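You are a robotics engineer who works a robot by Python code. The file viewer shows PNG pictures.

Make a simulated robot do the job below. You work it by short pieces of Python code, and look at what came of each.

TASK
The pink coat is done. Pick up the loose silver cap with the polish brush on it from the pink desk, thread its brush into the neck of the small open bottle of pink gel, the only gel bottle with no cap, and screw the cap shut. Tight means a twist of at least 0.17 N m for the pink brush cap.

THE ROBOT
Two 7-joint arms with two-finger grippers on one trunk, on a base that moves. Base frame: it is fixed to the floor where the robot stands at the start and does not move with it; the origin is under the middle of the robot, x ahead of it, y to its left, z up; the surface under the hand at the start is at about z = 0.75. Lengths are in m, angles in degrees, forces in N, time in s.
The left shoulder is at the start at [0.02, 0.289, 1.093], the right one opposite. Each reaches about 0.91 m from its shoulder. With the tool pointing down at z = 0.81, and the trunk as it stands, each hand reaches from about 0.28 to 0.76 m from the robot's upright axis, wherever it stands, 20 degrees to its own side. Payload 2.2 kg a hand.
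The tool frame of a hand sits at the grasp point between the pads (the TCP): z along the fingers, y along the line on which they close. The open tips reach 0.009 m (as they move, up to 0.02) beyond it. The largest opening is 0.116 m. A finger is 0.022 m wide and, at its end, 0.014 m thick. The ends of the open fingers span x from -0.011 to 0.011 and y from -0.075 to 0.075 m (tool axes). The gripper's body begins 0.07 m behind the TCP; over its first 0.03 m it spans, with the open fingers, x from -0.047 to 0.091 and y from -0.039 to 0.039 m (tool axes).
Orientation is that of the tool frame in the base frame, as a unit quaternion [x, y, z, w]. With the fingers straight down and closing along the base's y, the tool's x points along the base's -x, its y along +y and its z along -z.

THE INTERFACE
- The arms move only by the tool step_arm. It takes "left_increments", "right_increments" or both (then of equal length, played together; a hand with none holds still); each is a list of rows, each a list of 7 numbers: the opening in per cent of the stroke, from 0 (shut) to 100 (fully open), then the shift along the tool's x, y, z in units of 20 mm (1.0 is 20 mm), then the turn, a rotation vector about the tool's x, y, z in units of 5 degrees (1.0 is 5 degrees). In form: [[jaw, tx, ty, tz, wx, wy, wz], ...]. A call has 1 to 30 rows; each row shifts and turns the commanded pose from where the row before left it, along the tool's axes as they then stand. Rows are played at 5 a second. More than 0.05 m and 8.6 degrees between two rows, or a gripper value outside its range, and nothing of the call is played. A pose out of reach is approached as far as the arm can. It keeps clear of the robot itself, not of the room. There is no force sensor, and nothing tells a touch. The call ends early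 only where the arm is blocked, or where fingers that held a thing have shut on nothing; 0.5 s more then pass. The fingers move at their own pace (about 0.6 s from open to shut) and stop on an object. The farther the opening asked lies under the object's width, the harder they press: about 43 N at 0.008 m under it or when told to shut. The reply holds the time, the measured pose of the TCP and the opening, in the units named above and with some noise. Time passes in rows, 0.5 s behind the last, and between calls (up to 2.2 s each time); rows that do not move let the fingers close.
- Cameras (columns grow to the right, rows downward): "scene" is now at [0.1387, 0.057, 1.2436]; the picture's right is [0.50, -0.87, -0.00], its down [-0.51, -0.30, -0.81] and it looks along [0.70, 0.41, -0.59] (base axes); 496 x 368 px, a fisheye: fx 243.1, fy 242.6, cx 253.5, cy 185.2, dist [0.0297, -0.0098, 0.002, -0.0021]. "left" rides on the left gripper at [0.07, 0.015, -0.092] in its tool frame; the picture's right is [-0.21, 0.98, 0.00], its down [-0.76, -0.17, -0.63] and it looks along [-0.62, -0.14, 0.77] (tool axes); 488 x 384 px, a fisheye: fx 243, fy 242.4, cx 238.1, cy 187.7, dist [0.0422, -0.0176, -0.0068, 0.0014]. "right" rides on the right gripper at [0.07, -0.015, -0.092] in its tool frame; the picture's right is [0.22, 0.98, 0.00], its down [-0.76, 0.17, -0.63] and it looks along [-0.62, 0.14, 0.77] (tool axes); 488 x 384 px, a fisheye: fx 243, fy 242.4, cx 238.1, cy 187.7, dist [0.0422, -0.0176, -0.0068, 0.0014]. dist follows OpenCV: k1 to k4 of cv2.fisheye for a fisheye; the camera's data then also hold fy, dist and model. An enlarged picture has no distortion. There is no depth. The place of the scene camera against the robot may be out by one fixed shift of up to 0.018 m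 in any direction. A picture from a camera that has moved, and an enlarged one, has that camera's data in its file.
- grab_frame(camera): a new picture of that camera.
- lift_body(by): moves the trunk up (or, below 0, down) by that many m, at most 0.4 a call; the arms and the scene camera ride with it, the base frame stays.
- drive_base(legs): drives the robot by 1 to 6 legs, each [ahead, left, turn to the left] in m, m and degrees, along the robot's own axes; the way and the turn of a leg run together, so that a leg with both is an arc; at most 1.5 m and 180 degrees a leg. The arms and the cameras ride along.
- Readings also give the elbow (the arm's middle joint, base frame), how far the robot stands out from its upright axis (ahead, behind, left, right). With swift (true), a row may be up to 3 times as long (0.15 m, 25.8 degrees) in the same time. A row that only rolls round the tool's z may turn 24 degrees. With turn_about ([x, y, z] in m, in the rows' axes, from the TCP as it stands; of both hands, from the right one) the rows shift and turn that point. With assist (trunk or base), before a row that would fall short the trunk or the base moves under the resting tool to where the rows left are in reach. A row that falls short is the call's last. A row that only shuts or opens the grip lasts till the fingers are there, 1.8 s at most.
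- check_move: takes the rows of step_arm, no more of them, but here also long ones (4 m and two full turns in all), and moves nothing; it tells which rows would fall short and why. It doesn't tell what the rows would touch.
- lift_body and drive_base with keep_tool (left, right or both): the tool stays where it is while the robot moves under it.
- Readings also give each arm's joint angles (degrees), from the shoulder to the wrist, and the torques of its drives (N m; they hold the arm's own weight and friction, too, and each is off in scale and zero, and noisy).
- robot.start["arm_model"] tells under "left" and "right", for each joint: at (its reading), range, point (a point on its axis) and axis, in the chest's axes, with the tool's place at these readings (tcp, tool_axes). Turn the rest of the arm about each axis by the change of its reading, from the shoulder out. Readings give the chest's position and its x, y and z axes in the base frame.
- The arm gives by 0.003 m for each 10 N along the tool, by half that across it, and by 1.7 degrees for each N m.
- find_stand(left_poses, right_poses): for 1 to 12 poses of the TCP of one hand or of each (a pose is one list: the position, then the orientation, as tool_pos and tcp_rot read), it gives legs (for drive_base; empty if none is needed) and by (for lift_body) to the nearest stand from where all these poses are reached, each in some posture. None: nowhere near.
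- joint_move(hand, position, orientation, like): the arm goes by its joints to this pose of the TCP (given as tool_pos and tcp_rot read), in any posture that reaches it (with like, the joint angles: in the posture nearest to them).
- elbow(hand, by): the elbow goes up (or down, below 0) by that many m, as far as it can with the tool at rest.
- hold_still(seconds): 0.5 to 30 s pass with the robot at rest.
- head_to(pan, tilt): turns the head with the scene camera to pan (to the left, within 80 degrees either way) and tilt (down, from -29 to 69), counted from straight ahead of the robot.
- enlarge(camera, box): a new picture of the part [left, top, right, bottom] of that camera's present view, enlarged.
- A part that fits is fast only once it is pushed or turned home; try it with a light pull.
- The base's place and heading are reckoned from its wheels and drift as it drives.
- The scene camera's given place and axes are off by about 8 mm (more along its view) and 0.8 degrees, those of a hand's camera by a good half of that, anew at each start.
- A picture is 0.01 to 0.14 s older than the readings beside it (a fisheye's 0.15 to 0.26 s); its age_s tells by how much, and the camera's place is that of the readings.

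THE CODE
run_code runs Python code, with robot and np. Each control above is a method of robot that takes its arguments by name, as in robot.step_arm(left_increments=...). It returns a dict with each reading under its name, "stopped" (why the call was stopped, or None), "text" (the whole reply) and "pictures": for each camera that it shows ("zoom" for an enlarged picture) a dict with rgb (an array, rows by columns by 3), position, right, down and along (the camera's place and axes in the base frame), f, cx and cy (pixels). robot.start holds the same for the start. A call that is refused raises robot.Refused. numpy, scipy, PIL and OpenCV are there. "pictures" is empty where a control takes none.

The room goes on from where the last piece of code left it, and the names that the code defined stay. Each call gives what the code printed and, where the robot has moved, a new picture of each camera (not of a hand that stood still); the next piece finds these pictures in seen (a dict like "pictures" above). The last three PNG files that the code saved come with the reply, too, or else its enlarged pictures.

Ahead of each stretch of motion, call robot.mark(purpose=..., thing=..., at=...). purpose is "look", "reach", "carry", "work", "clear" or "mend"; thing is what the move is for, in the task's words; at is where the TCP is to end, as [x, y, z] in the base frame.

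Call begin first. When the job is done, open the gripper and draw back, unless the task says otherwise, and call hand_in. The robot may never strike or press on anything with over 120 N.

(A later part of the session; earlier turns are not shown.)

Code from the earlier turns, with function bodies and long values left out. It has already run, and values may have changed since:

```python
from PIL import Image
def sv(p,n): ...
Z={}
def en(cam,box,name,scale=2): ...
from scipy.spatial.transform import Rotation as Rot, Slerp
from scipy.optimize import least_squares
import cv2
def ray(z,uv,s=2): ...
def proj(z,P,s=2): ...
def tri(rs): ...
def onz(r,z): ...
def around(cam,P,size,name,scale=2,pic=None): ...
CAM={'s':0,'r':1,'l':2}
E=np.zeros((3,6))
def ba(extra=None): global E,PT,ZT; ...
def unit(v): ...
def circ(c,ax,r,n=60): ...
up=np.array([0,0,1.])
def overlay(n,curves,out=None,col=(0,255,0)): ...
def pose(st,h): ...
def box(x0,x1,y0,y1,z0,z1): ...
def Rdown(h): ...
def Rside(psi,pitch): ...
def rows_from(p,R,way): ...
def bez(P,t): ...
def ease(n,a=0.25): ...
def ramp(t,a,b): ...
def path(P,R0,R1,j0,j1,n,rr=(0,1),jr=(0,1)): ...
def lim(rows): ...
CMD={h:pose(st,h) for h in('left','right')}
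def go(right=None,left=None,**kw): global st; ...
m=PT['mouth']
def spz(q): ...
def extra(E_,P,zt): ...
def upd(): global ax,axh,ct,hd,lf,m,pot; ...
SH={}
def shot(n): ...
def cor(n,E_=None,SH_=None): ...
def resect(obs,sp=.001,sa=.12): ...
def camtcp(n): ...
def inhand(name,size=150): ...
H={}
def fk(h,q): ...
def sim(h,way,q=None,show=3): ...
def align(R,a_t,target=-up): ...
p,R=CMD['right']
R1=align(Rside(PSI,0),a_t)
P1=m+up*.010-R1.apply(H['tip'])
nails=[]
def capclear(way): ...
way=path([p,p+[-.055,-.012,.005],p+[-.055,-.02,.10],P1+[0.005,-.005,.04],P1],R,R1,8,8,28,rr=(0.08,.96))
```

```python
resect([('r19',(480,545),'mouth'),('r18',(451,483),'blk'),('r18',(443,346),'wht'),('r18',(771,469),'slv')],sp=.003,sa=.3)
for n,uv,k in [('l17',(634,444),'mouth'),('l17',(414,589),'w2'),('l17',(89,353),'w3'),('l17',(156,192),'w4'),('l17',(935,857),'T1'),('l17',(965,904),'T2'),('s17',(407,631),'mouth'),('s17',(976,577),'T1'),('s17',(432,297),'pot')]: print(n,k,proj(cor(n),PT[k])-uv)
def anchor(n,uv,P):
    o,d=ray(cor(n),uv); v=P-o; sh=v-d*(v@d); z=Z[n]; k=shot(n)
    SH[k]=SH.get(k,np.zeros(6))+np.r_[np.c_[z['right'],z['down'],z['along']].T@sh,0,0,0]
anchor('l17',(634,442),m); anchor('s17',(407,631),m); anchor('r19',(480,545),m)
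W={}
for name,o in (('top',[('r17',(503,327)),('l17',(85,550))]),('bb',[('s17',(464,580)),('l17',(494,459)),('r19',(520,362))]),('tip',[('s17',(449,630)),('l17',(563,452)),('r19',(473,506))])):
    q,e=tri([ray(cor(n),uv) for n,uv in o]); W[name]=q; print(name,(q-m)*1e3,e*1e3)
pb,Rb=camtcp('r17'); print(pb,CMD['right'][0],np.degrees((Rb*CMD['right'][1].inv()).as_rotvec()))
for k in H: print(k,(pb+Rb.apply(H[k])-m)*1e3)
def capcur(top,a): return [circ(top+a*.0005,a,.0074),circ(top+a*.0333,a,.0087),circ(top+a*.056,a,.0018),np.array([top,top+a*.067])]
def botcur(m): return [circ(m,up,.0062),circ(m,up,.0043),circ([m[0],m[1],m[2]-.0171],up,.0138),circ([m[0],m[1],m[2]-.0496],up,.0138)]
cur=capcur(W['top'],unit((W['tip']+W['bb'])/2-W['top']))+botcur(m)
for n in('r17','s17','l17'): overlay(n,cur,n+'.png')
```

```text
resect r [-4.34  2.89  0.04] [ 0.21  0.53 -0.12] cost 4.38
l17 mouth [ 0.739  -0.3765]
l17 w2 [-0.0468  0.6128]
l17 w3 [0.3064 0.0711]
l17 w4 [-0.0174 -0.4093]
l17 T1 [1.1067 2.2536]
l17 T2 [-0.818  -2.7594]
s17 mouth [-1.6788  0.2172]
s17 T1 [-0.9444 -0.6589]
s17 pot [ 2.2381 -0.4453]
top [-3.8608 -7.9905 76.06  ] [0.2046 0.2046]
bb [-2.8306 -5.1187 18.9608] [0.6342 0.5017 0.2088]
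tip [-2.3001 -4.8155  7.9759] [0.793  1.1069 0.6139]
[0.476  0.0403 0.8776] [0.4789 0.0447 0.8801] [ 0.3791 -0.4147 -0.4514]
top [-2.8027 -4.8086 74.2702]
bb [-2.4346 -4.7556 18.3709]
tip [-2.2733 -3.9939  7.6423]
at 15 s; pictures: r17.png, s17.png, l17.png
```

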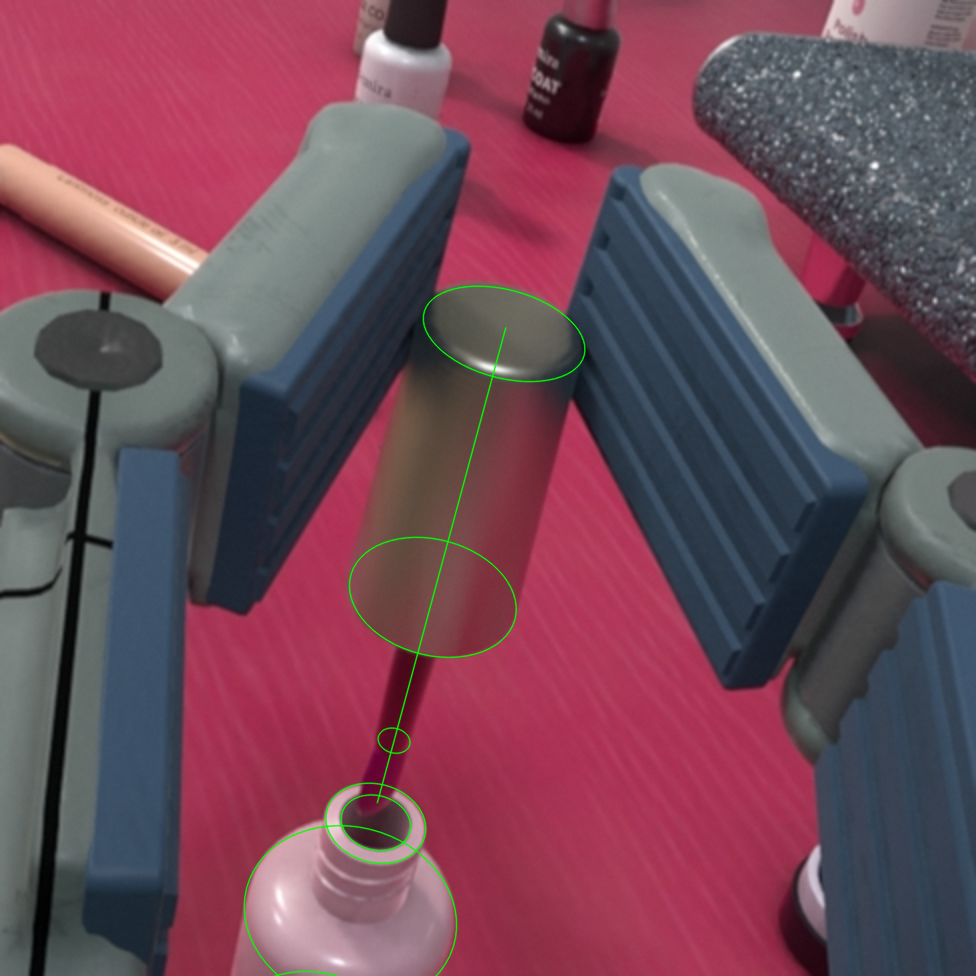

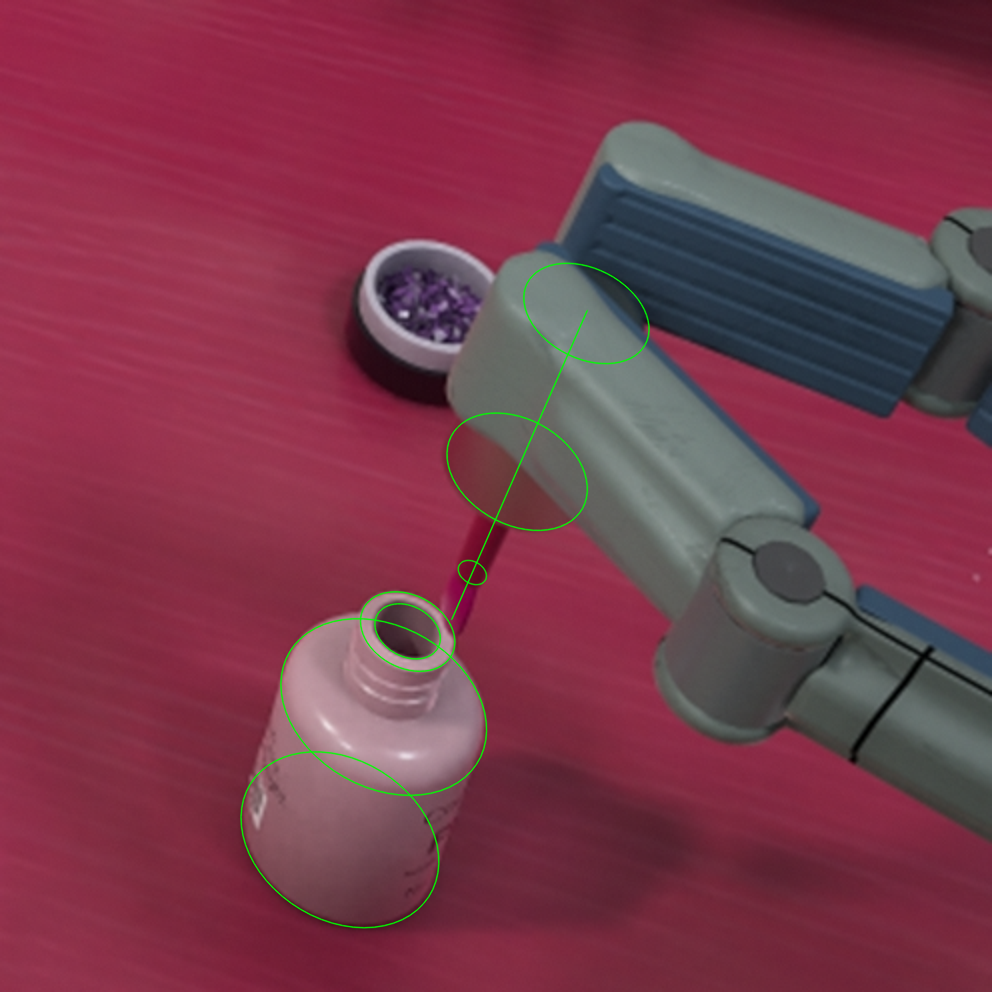

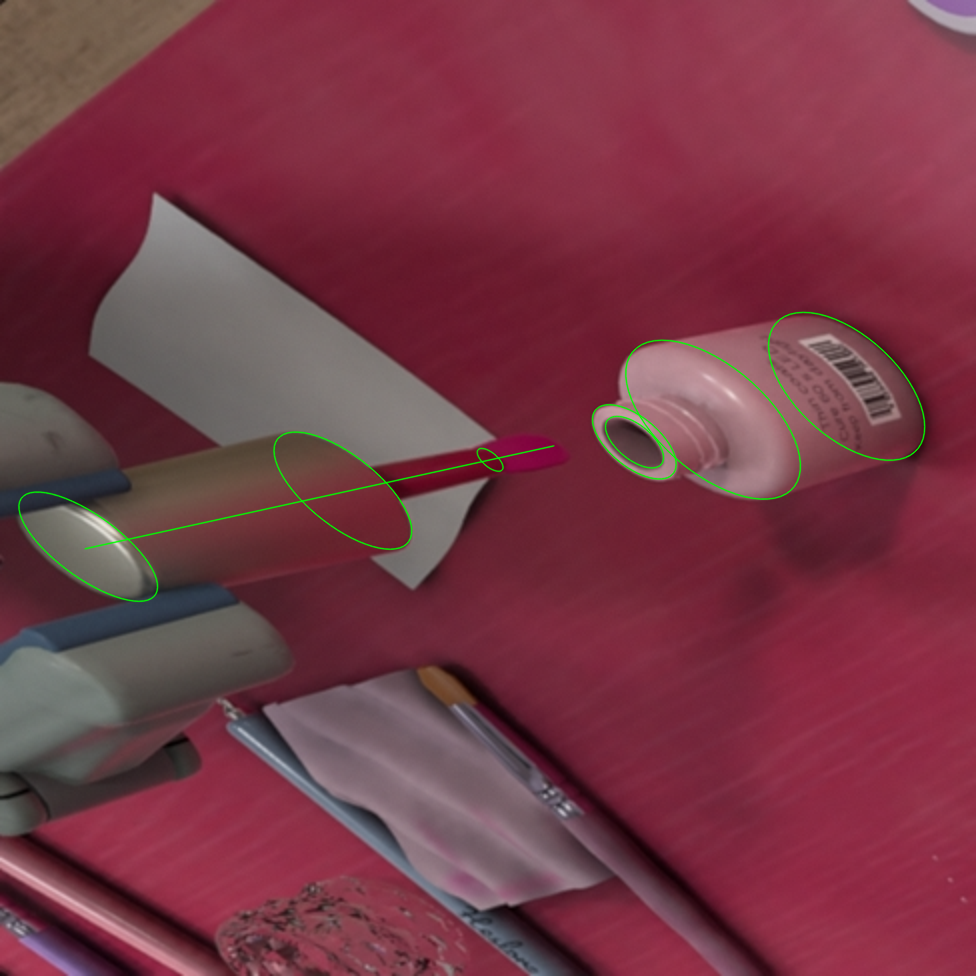

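```python
around('left',m+up*.04+[-.003,-.006,0],36,'l20')
def crop(n,box,k,out,curves=()):
    z=cor(n); im=Image.fromarray(z['rgb']); l,t,r_,b=[v//2 for v in box]
    im=np.array(im.crop((l,t,r_,b)).resize(((r_-l)*2*k,(b-t)*2*k),Image.BICUBIC))
    for c in curves:
        p=(proj(z,c)+.5-[2*l,2*t])*k-.5; cv2.polylines(im,[np.round(p*16).astype(np.int32)],False,(0,255,0),1,cv2.LINE_AA,4)
    Image.fromarray(im).save(out)
crop('s17',(340,140,700,700),2,'o1.png')
print(shot('l20'),shot('l17'))
```

```text
('l', np.float64(0.4916), np.float64(0.3868), np.float64(1.0971)) ('l', np.float64(0.4916), np.float64(0.3868), np.float64(1.0971))
at 15 s; pictures: l20.png, o1.png
```

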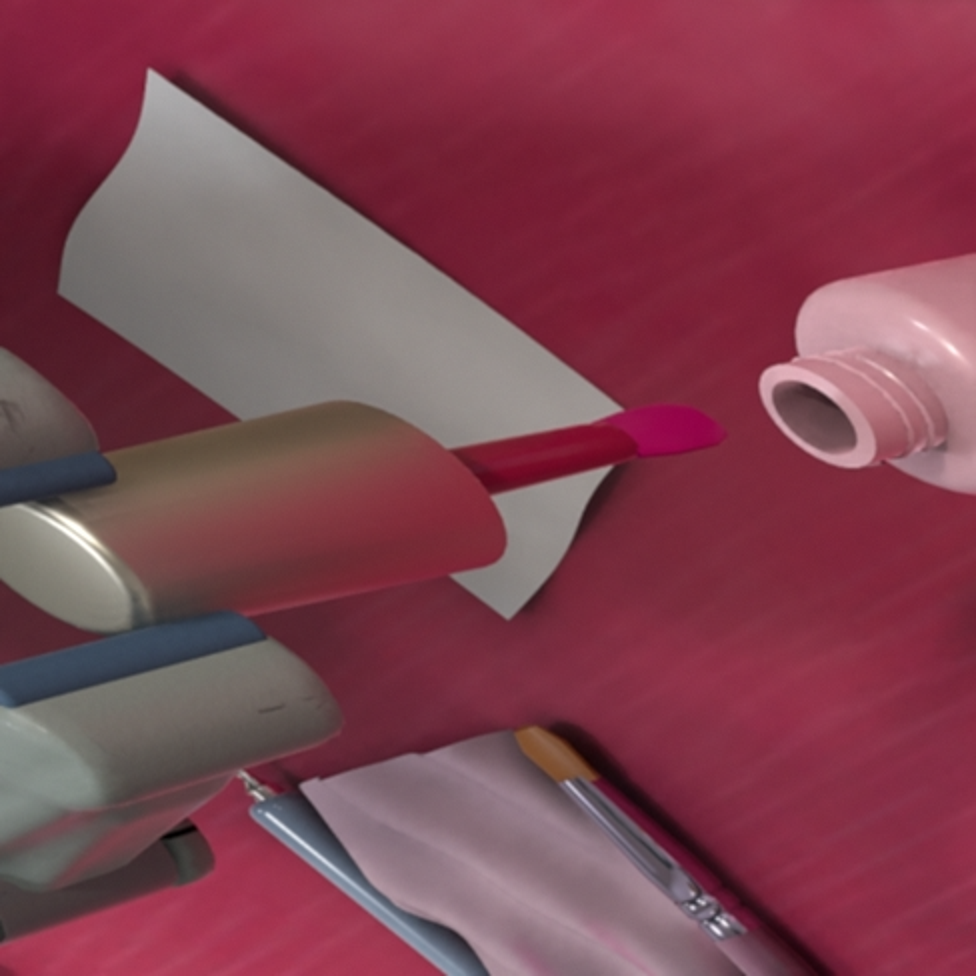

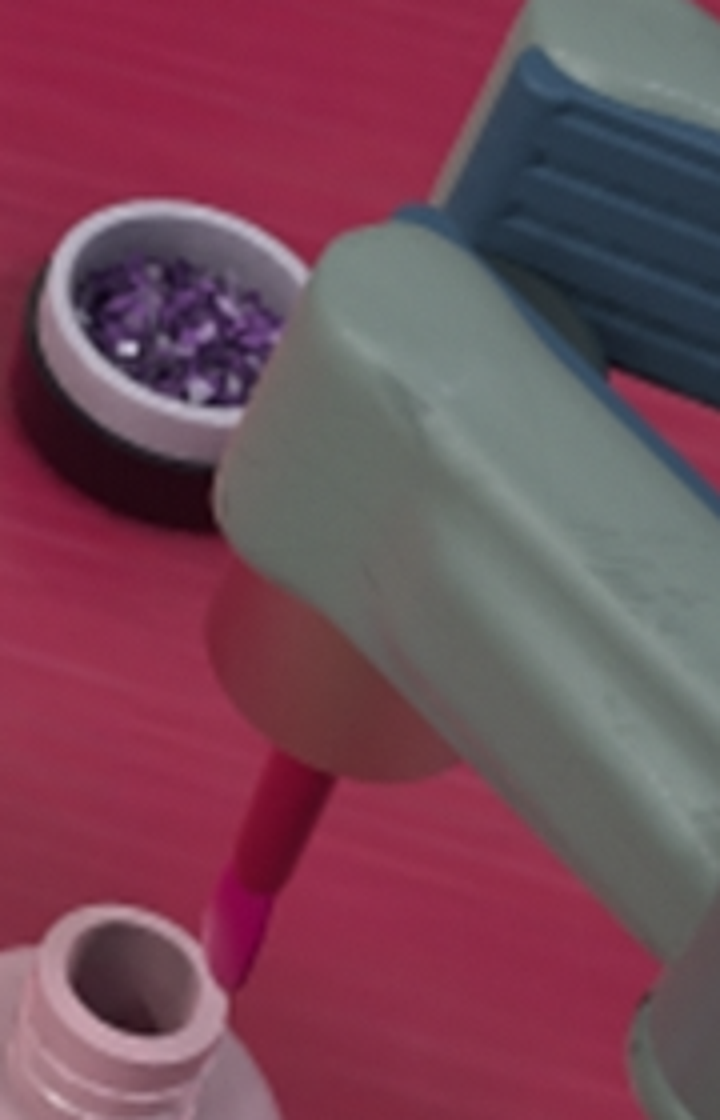

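```python
cs=lambda L:[(340+x/2,140+y/2) for x,y in L]
ED=[('s17','top',cs([(500,258),(555,280),(590,315),(605,355)])),('s17','rim',cs([(207,635),(228,700),(275,748),(335,776),(400,782),(455,766)])),('s17','stem',cs([(273,750),(231,872),(333,780),(279,893)])),
('l20','rim',[(340,402),(400,418),(452,450),(492,495),(506,535),(495,566)]),('l20','top',[(0,578),(50,616),(105,633)]),('l17','top',[(20,525)]),('l20','stem',[(455,449),(590,424),(495,493),(630,460)]),
('r19','rim',[(418,0),(460,70),(530,115),(650,138),(760,112),(815,55)]),('r19','stem',[(529,118),(480,350),(625,142),(558,362)]),('r17','top',[(483,283),(530,292),(565,315),(581,345),(445,290)])]
def fitcap(ED,top0,free=True):
    def res(x):
        top=x[:3]; a=unit([x[3],x[4],-1]); r=[]
        for n,kind,L in ED:
            z=cor(n)
            for uv in L:
                o,d=ray(z,uv)
                if n[0]=='r': o=o+unit(m-o)*x[9]
                if kind=='stem': r.append(abs((top-o)@unit(np.cross(a,d)))-x[7])
                else:
                    c=top+a*(.0005 if kind=='top' else x[8]); q=o+d*((c-o)@a)/(d@a); r.append(np.linalg.norm(q-c)-(x[5] if kind=='top' else x[6]))
        return np.r_[np.array(r)/.00015,(x[5]-.0073)/.0002,(x[6]-.0087)/.0002,(x[7]-.0019)/.0003,(x[8]-.0333)/.0004,x[9]/.002]
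    s=least_squares(res,np.r_[top0,0,0,.0073,.0087,.0019,.0333,0],x_scale=[1e-3]*3+[.02]*2+[1e-3]*5); x=s.x; a=unit([x[3],x[4],-1])
    sd=np.sqrt(np.diag(np.linalg.inv(s.jac.T@s.jac)))
    print('cost',s.cost.round(1),'top',(x[:3]-m)*1e3,'lean',np.degrees(x[3:5]),'+-',np.degrees(sd[3:5]),'dims',x[5:]*1e3,'\nrim',(x[:3]+a*x[8]-m)*1e3,'tip',(x[:3]+a*.0675-m)*1e3)
    return x[:3],a
top,a=fitcap(ED,W['top'])
```

```text
cost 78.6 top [-4.1192 -7.9988 76.847 ] lean [1.5626 2.9767] +- [0.1231 0.163 ] dims [ 6.9816  8.8526  2.0072 34.1148 -0.5216] 
rim [-3.1904 -6.2295 42.7907] tip [-2.2815 -4.498   9.4629]
at 15 s; pictures: none, as the robot has not moved
```

```python
p,R=CMD['right']
a=unit([np.radians(1.45),np.radians(2.75),-1])
tipw=m+np.array([-.0023,-.0047,.0085])
a_t=R.inv().apply(a); tip_t=Rb.inv().apply(tipw-pb); print(a_t,tip_t)
R1=align(R,a_t)
P1=p+R.apply(tip_t)-R1.apply(tip_t)+(m+up*.003-tipw)
print((P1-p)*1e3)
go(right=path([p,p+(P1-p)*[1,1,.3],P1],R,R1,8,8,4))
def views(k,dz=.03):
    en('right',[185,155,295,265],'r%d'%k); around('scene',m+up*dz,36,'s%d'%k); around('left',m+up*dz,44,'l%d'%k)
views(21)
```

```text
[-0.9994  0.0186 -0.0307] [-0.0697  0.0017  0.0104]
[ 4.0435  8.0067 -4.737 ]
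right 4 rows, max step (np.float64(0.0036107954484597537), np.float64(0.9096714878749322))
right pos [0.4837 0.0501 0.877 ] err mm [ 0.7 -2.6  1.6] rot err [ 0.04  0.09 -0.07] grip 0.0123 
 q [60.6, 32.3, 92.6, 102.2, 27.1, -11.6, 36.3] 
 tau [17.77, 0.09, 9.81, 4.19, 0.07, -1.23, -0.18] elbow [0.3038, -0.4544, 0.9311]
stopped None t 16.6 chest [0.005, 0.0008, 1.0885] [-0.0011, 0.0019, 0.2]
at 17 s; pictures: scene, right, r21.png, s21.png, l21.png
```

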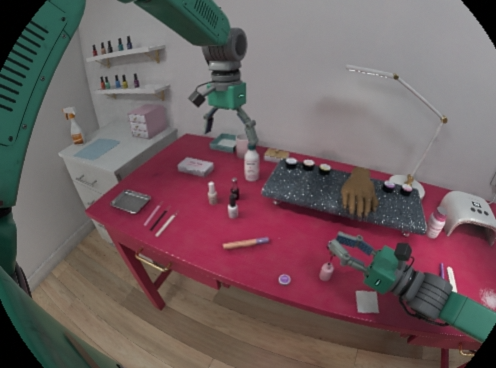

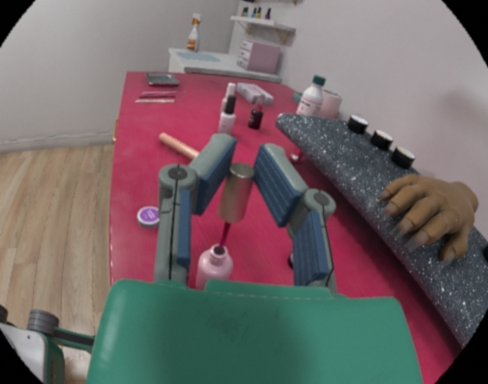

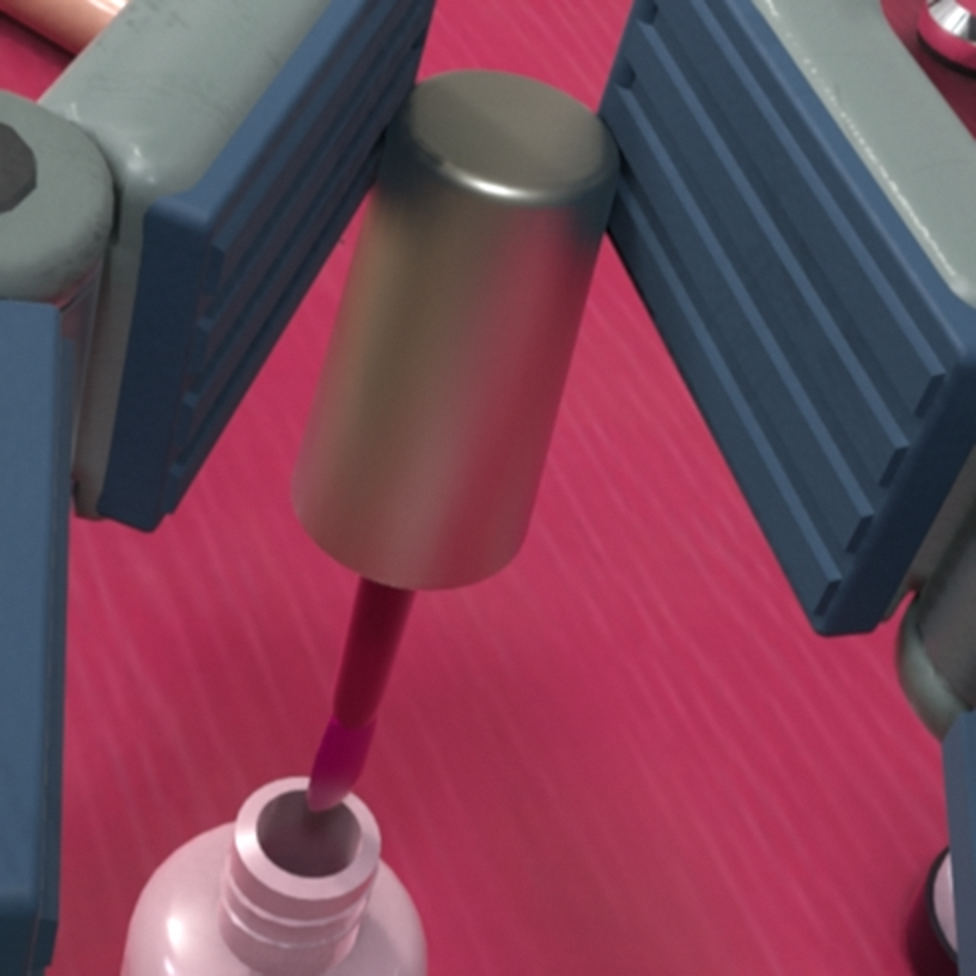

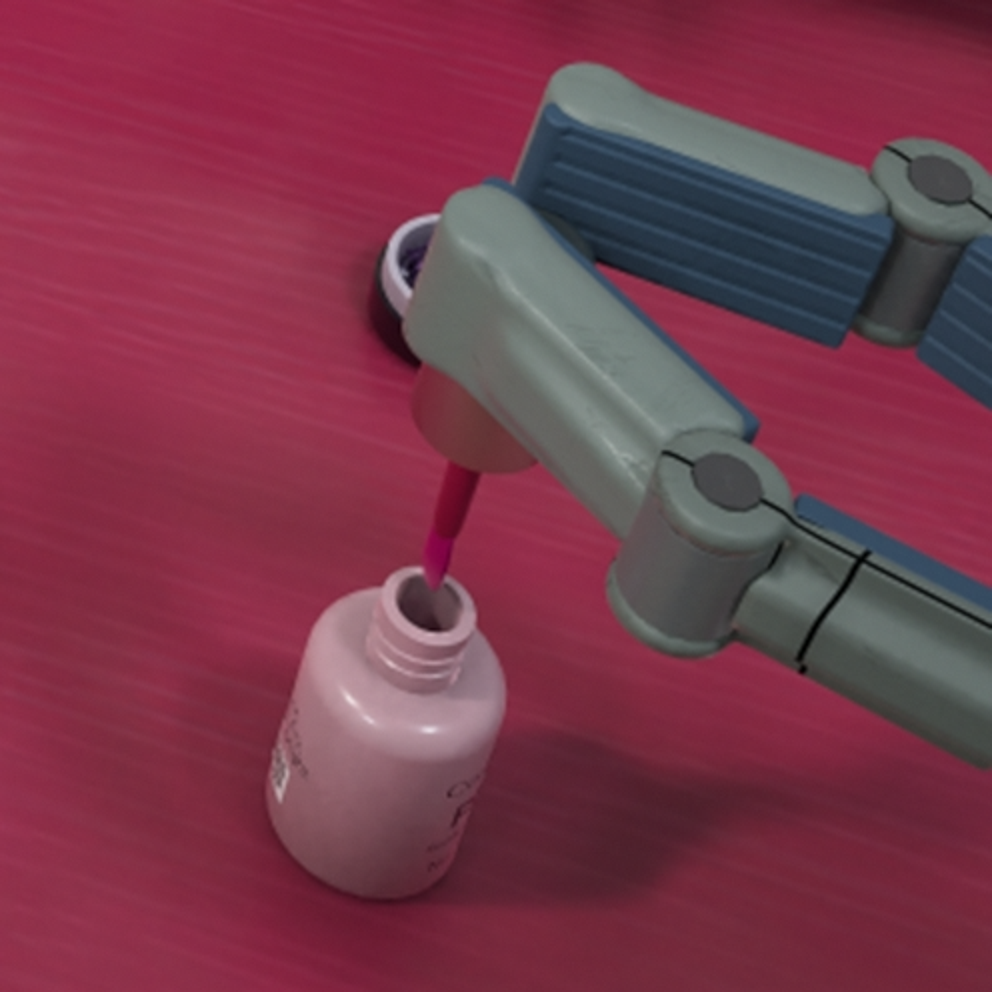

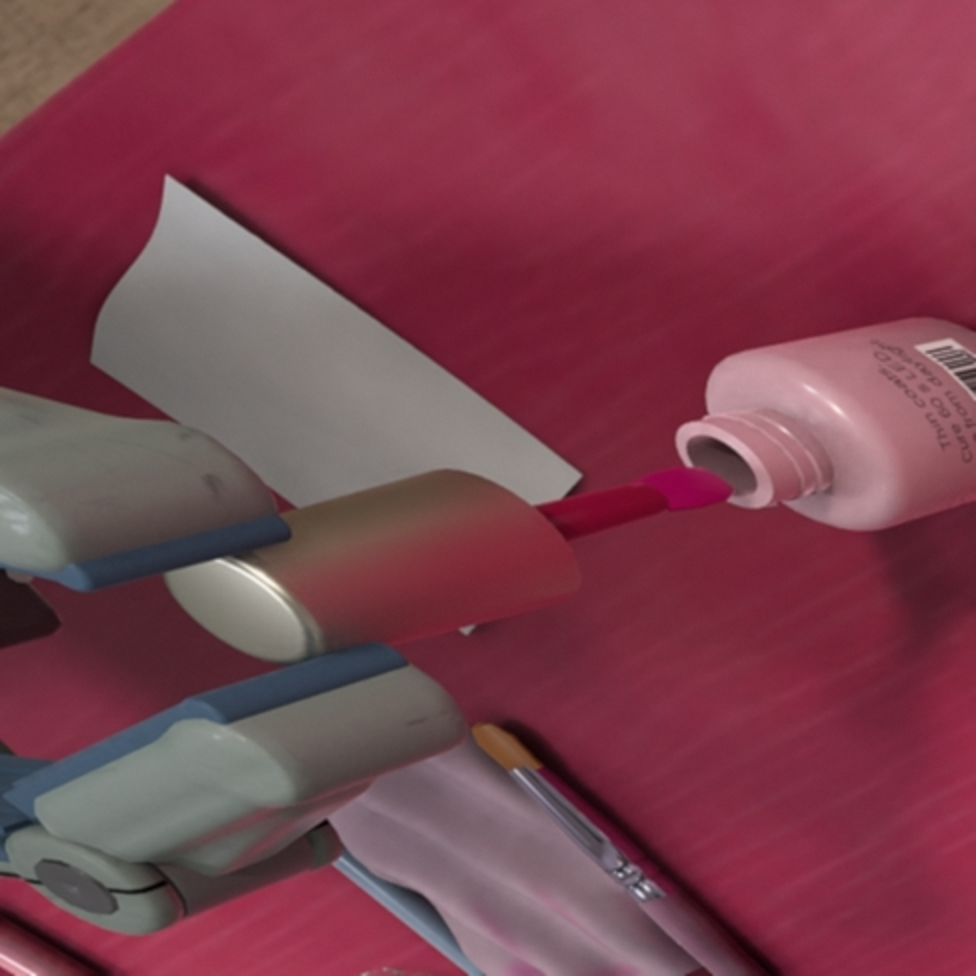

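```python
for c in 'srl': SH[shot(c+'21')]=SH[shot(c+'17')].copy()
anchor('s21',(429,603),m); anchor('r21',(308,833),m); anchor('l21',(722,464),m)
for name,o in (('top',[('r21',(506,130)),('l21',(242,607))]),('bb',[('s21',(442,531)),('l21',(656,496)),('r21',(355,714))]),('tip',[('s21',(432,577)),('l21',(717,485)),('r21',(329,798))])):
    q,e=tri([ray(cor(n),uv) for n,uv in o]); W[name]=q; print(name,(q-m)*1e3,e*1e3)
cur=capcur(m+up*.0705,-up)+botcur(m)
crop('r21',(200,40,700,940),1,'o1.png',cur); crop('s21',(340,360,600,700),3,'o2.png',cur); crop('l21',(140,380,860,700),2,'o3.png',cur)
```

```text
top [ 2.0288  1.8647 71.1704] [0.1099 0.1099]
bb [ 1.6683  1.1617 13.7592] [0.4477 0.2788 0.2161]
tip [1.7637 0.6441 3.5963] [0.273  0.6716 0.4307]
at 17 s; pictures: o1.png, o2.png, o3.png
```

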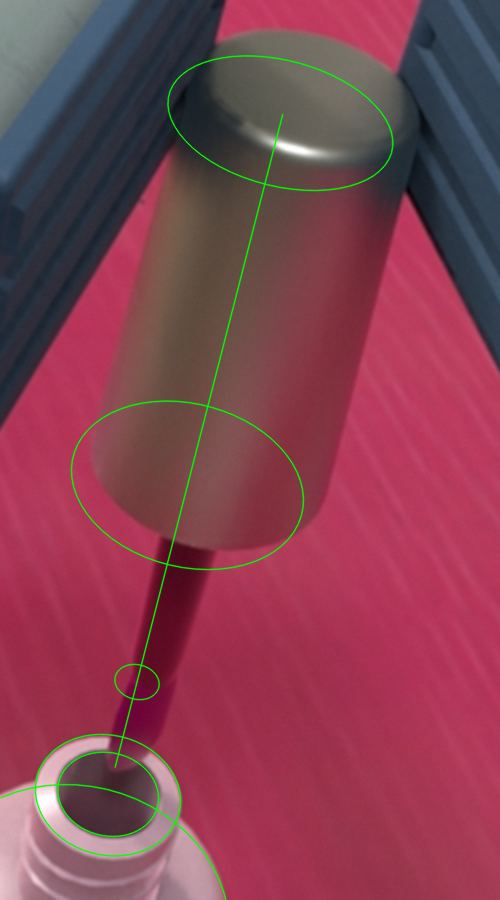

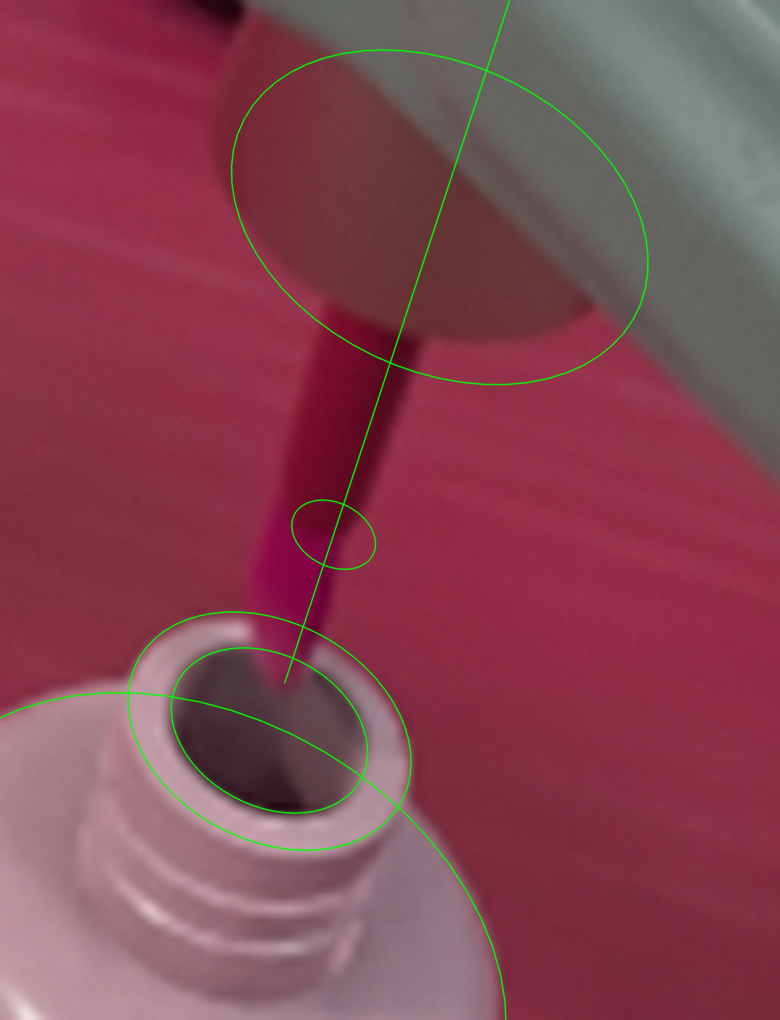

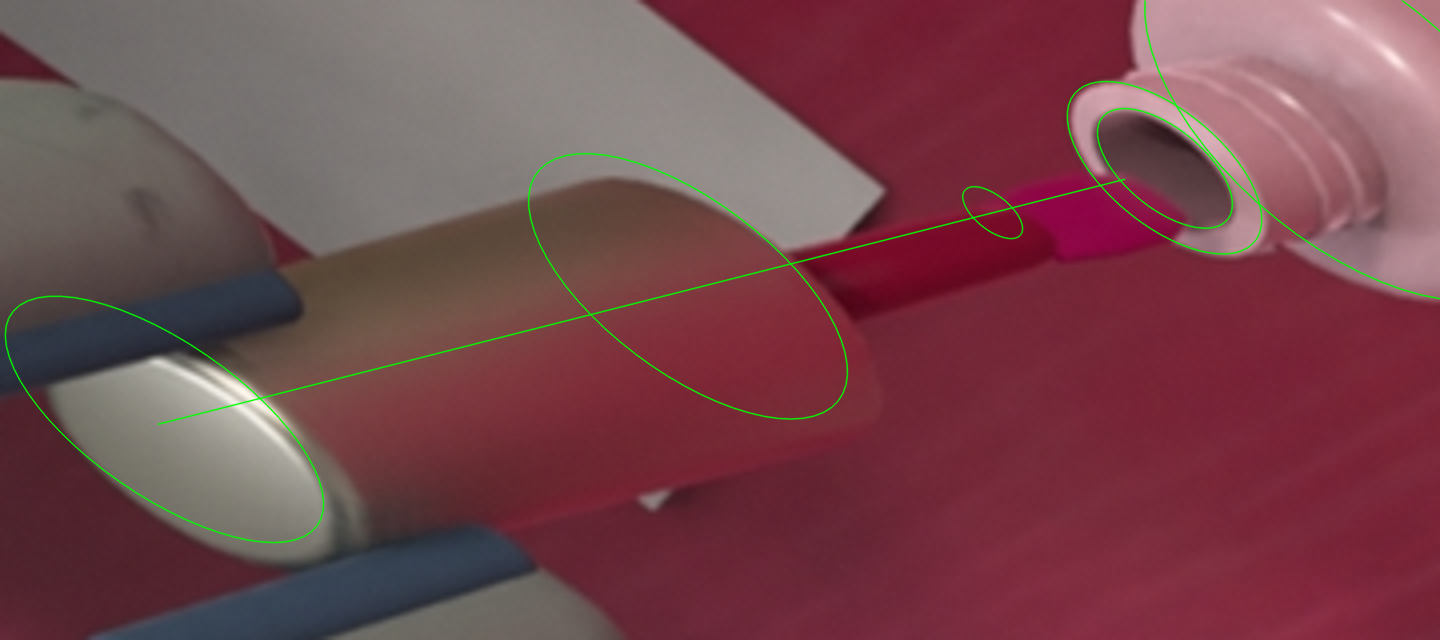

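```python
p,R=CMD['right']
robot.mark(purpose='work',thing='brush of the silver cap into the neck of the pink gel bottle',at=(p+[-.0017,-.0011,-.045]).tolist())
c=np.array([-.0017,-.0011,0])
go(right=[(p+c*.8-up*.0005,R,8),(p+c-up*.002,R,8),(p+c-up*.005,R,8),(p+c-up*.008,R,8),(p+c-up*.010,R,8)])
views(22)
```

```text
right 5 rows, max step (np.float64(0.003000000000000004), np.float64(0.0))
right pos [0.4806 0.0491 0.8658] err mm [-0.7 -2.5  0.4] rot err [ 0.09  0.03 -0.02] grip 0.0123 
 q [59.3, 32.4, 92.6, 101.9, 26.8, -12.2, 35.4] 
 tau [17.39, -0.85, 10.35, 4.98, 0.16, -1.06, -0.14] elbow [0.2993, -0.4576, 0.9252]
stopped None t 18.0 chest [0.005, 0.0008, 1.0885] [-0.0011, 0.0019, 0.2]
at 18 s; pictures: scene, right, r22.png, s22.png, l22.png
```

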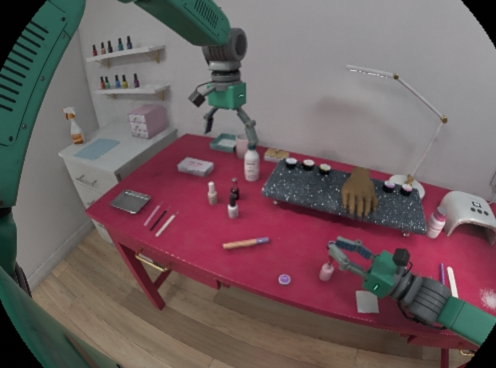

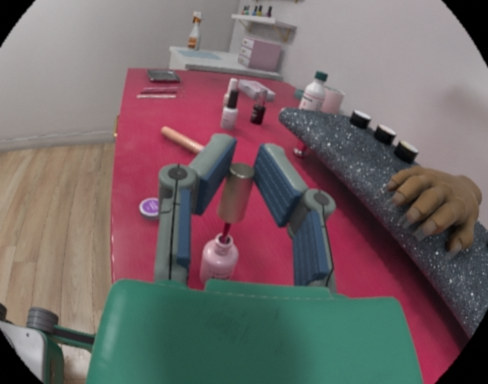

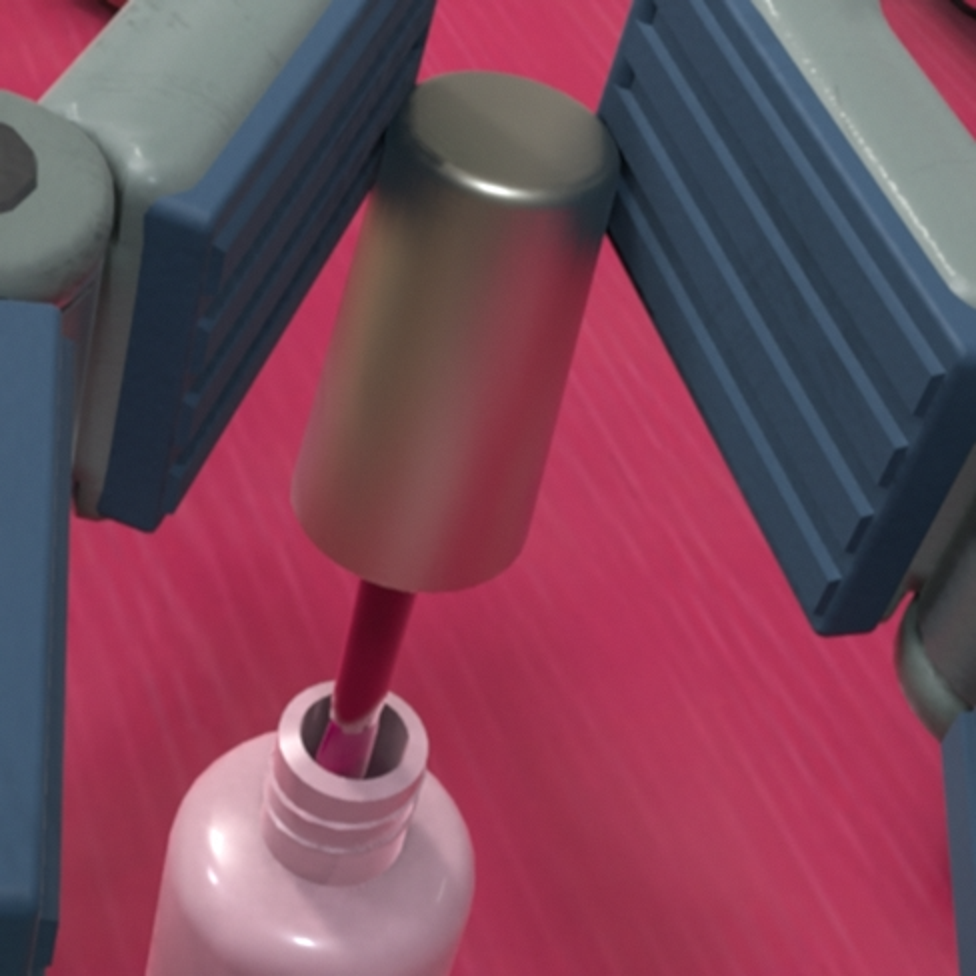

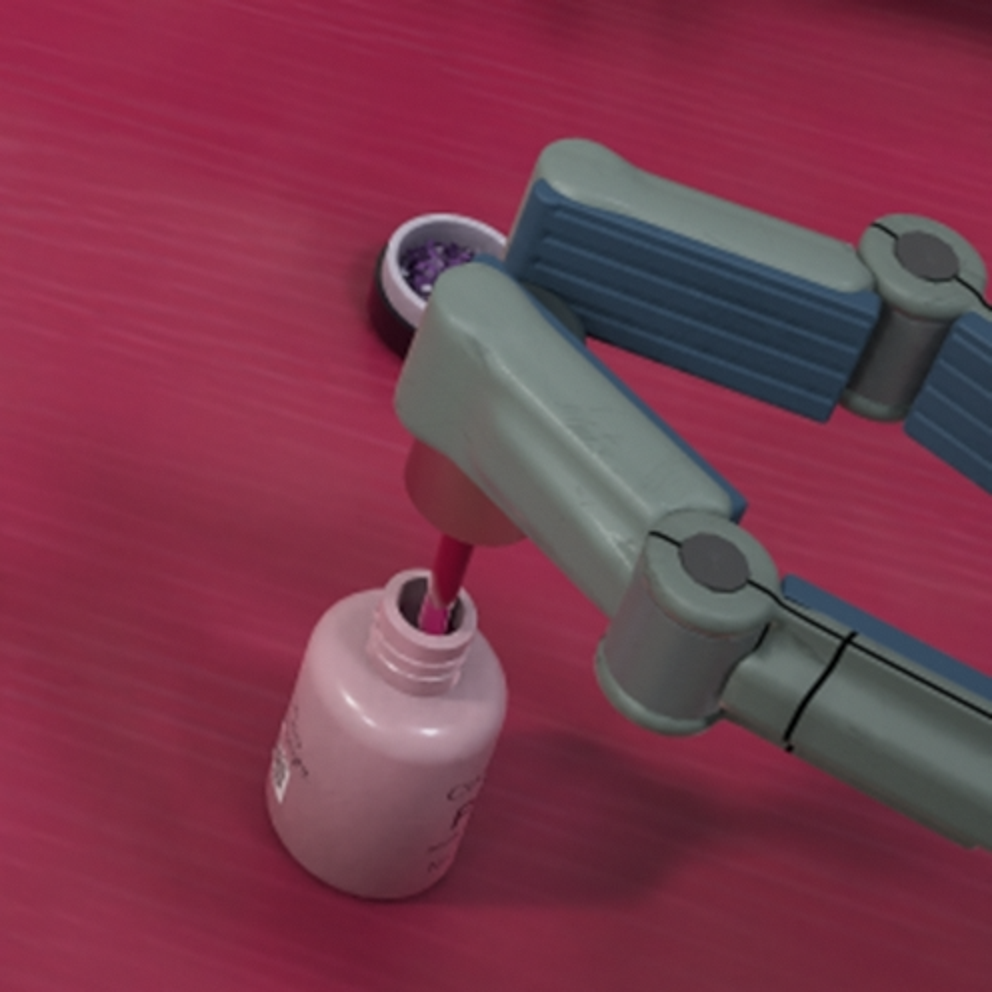

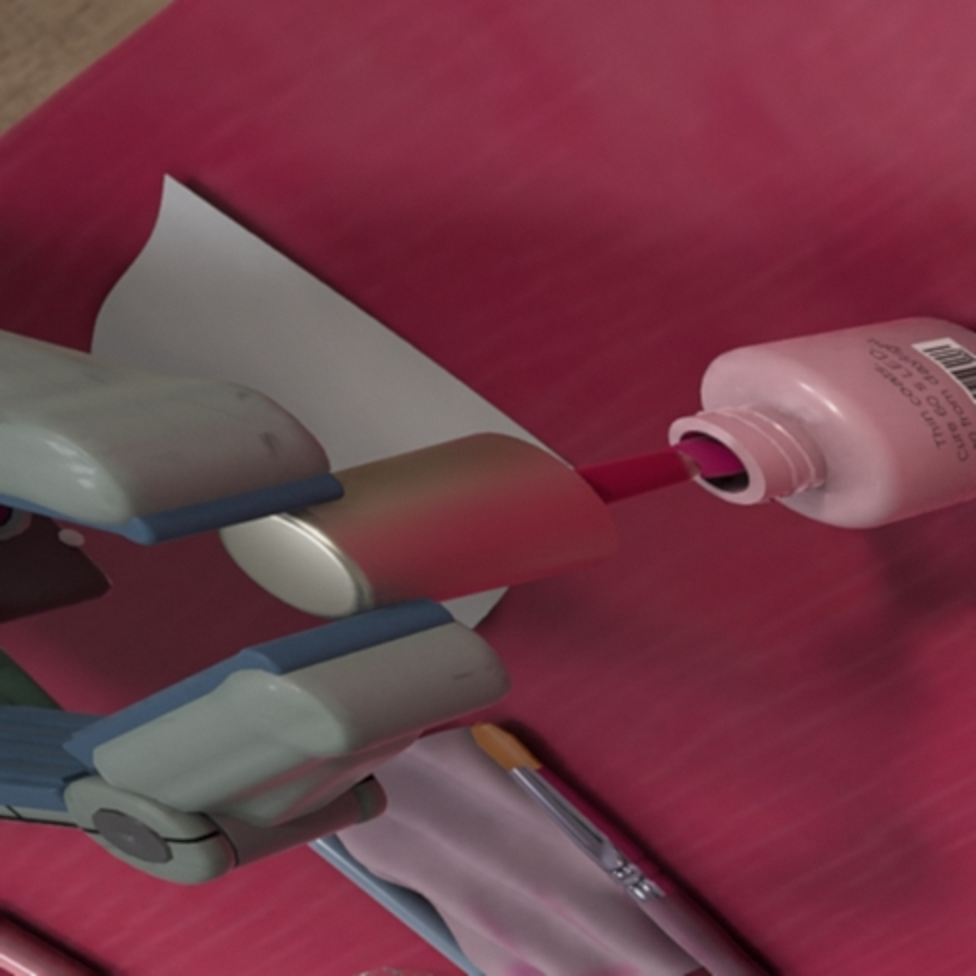

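```python
def samecam(n,n0):
    # the camera has not moved since n0: reuse its corrected pose
    z0=cor(n0); z=Z[n]; Rm=np.c_[z['right'],z['down'],z['along']]; R0=np.c_[z0['right'],z0['down'],z0['along']]
    SH[shot(n)]=np.r_[np.linalg.solve(Rm,z0['position']-z['position']),Rot.from_matrix(np.linalg.solve(Rm,R0)).as_rotvec()]-E[CAM[n[0]]]
def shift(n,n0,box):
    l,t,r_,b=[v//2 for v in box]; f=lambda n:cv2.cvtColor(Z[n]['rgb'],cv2.COLOR_RGB2GRAY).astype(np.float32)
    Wm=np.array([[1,0,l],[0,1,t]],np.float32)
    cc,Wm=cv2.findTransformECC(f(n0)[t:b,l:r_].copy(),f(n),Wm,cv2.MOTION_TRANSLATION,(3,100,1e-6),None,3); return (Wm[:,2]-[l,t])*2
print('static',shift('l22','l21',(120,150,260,300)),shift('s22','s21',(360,215,400,300)))
print('bottle body',shift('l22','l21',(850,300,970,480)),shift('s22','s21',(250,700,480,910)))
samecam('s22','s21'); samecam('l22','l21')
m2,e=tri([ray(cor('s22'),(431,606)),ray(cor('l22'),(716,460))]); print('mouth',(m2-m)*1e3,e*1e3)
SH[shot('r22')]=SH[shot('r21')].copy(); anchor('r22',(353,737),m2)
for name,o in (('top',[('r22',(506,131)),('l22',(292,562))]),('bb',[('s22',(440,600)),('l22',(689,462)),('r22',(355,716))])):
    q,e=tri([ray(cor(n),uv) for n,uv in o]); W[name]=q; print(name,(q-m)*1e3,e*1e3)
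```

```text
static [-0.516  -0.4086] [-0.2112 -0.2514]
bottle body [-3.202  -1.0649] [0.4336 1.3566]
mouth [-0.5857 -0.2862  0.1776] [0.1053 0.1053]
top [-1.0869 -0.1124 60.8058] [0.0102 0.0102]
bb [-1.2781 -1.0424  3.4778] [0.243  0.0369 0.2307]
at 18 s; pictures: none, as the robot has not moved
```

```python
p,R=CMD['right']
a=unit([0,np.radians(-0.7),-1]); a_t=R.inv().apply(a); R1=align(R,a_t)
top_t=tip_t-a_t*.0675
c=np.array([.0010,.0002,0])+R.apply(top_t)-R1.apply(top_t)
go(right=[(p+c-up*z,R1,8) for z in(.001,.004,.009,.015,.020,.023)])
views(23,.02)
```

```text
right 6 rows, max step (np.float64(0.0060000000000000045), np.float64(0.6999651751937654))
right pos [0.481  0.0504 0.842 ] err mm [-1.3 -1.4 -0.2] rot err [ 0.07 -0.04 -0.02] grip 0.0123 
 q [56.7, 31.3, 92.5, 98.9, 26.0, -15.0, 33.8] 
 tau [17.24, -0.7, 10.19, 4.95, 0.14, -1.14, -0.21] elbow [0.2932, -0.4487, 0.911]
stopped None t 19.5 chest [0.005, 0.0008, 1.0885] [-0.0011, 0.0019, 0.2]
at 20 s; pictures: scene, right, r23.png, s23.png, l23.png
```

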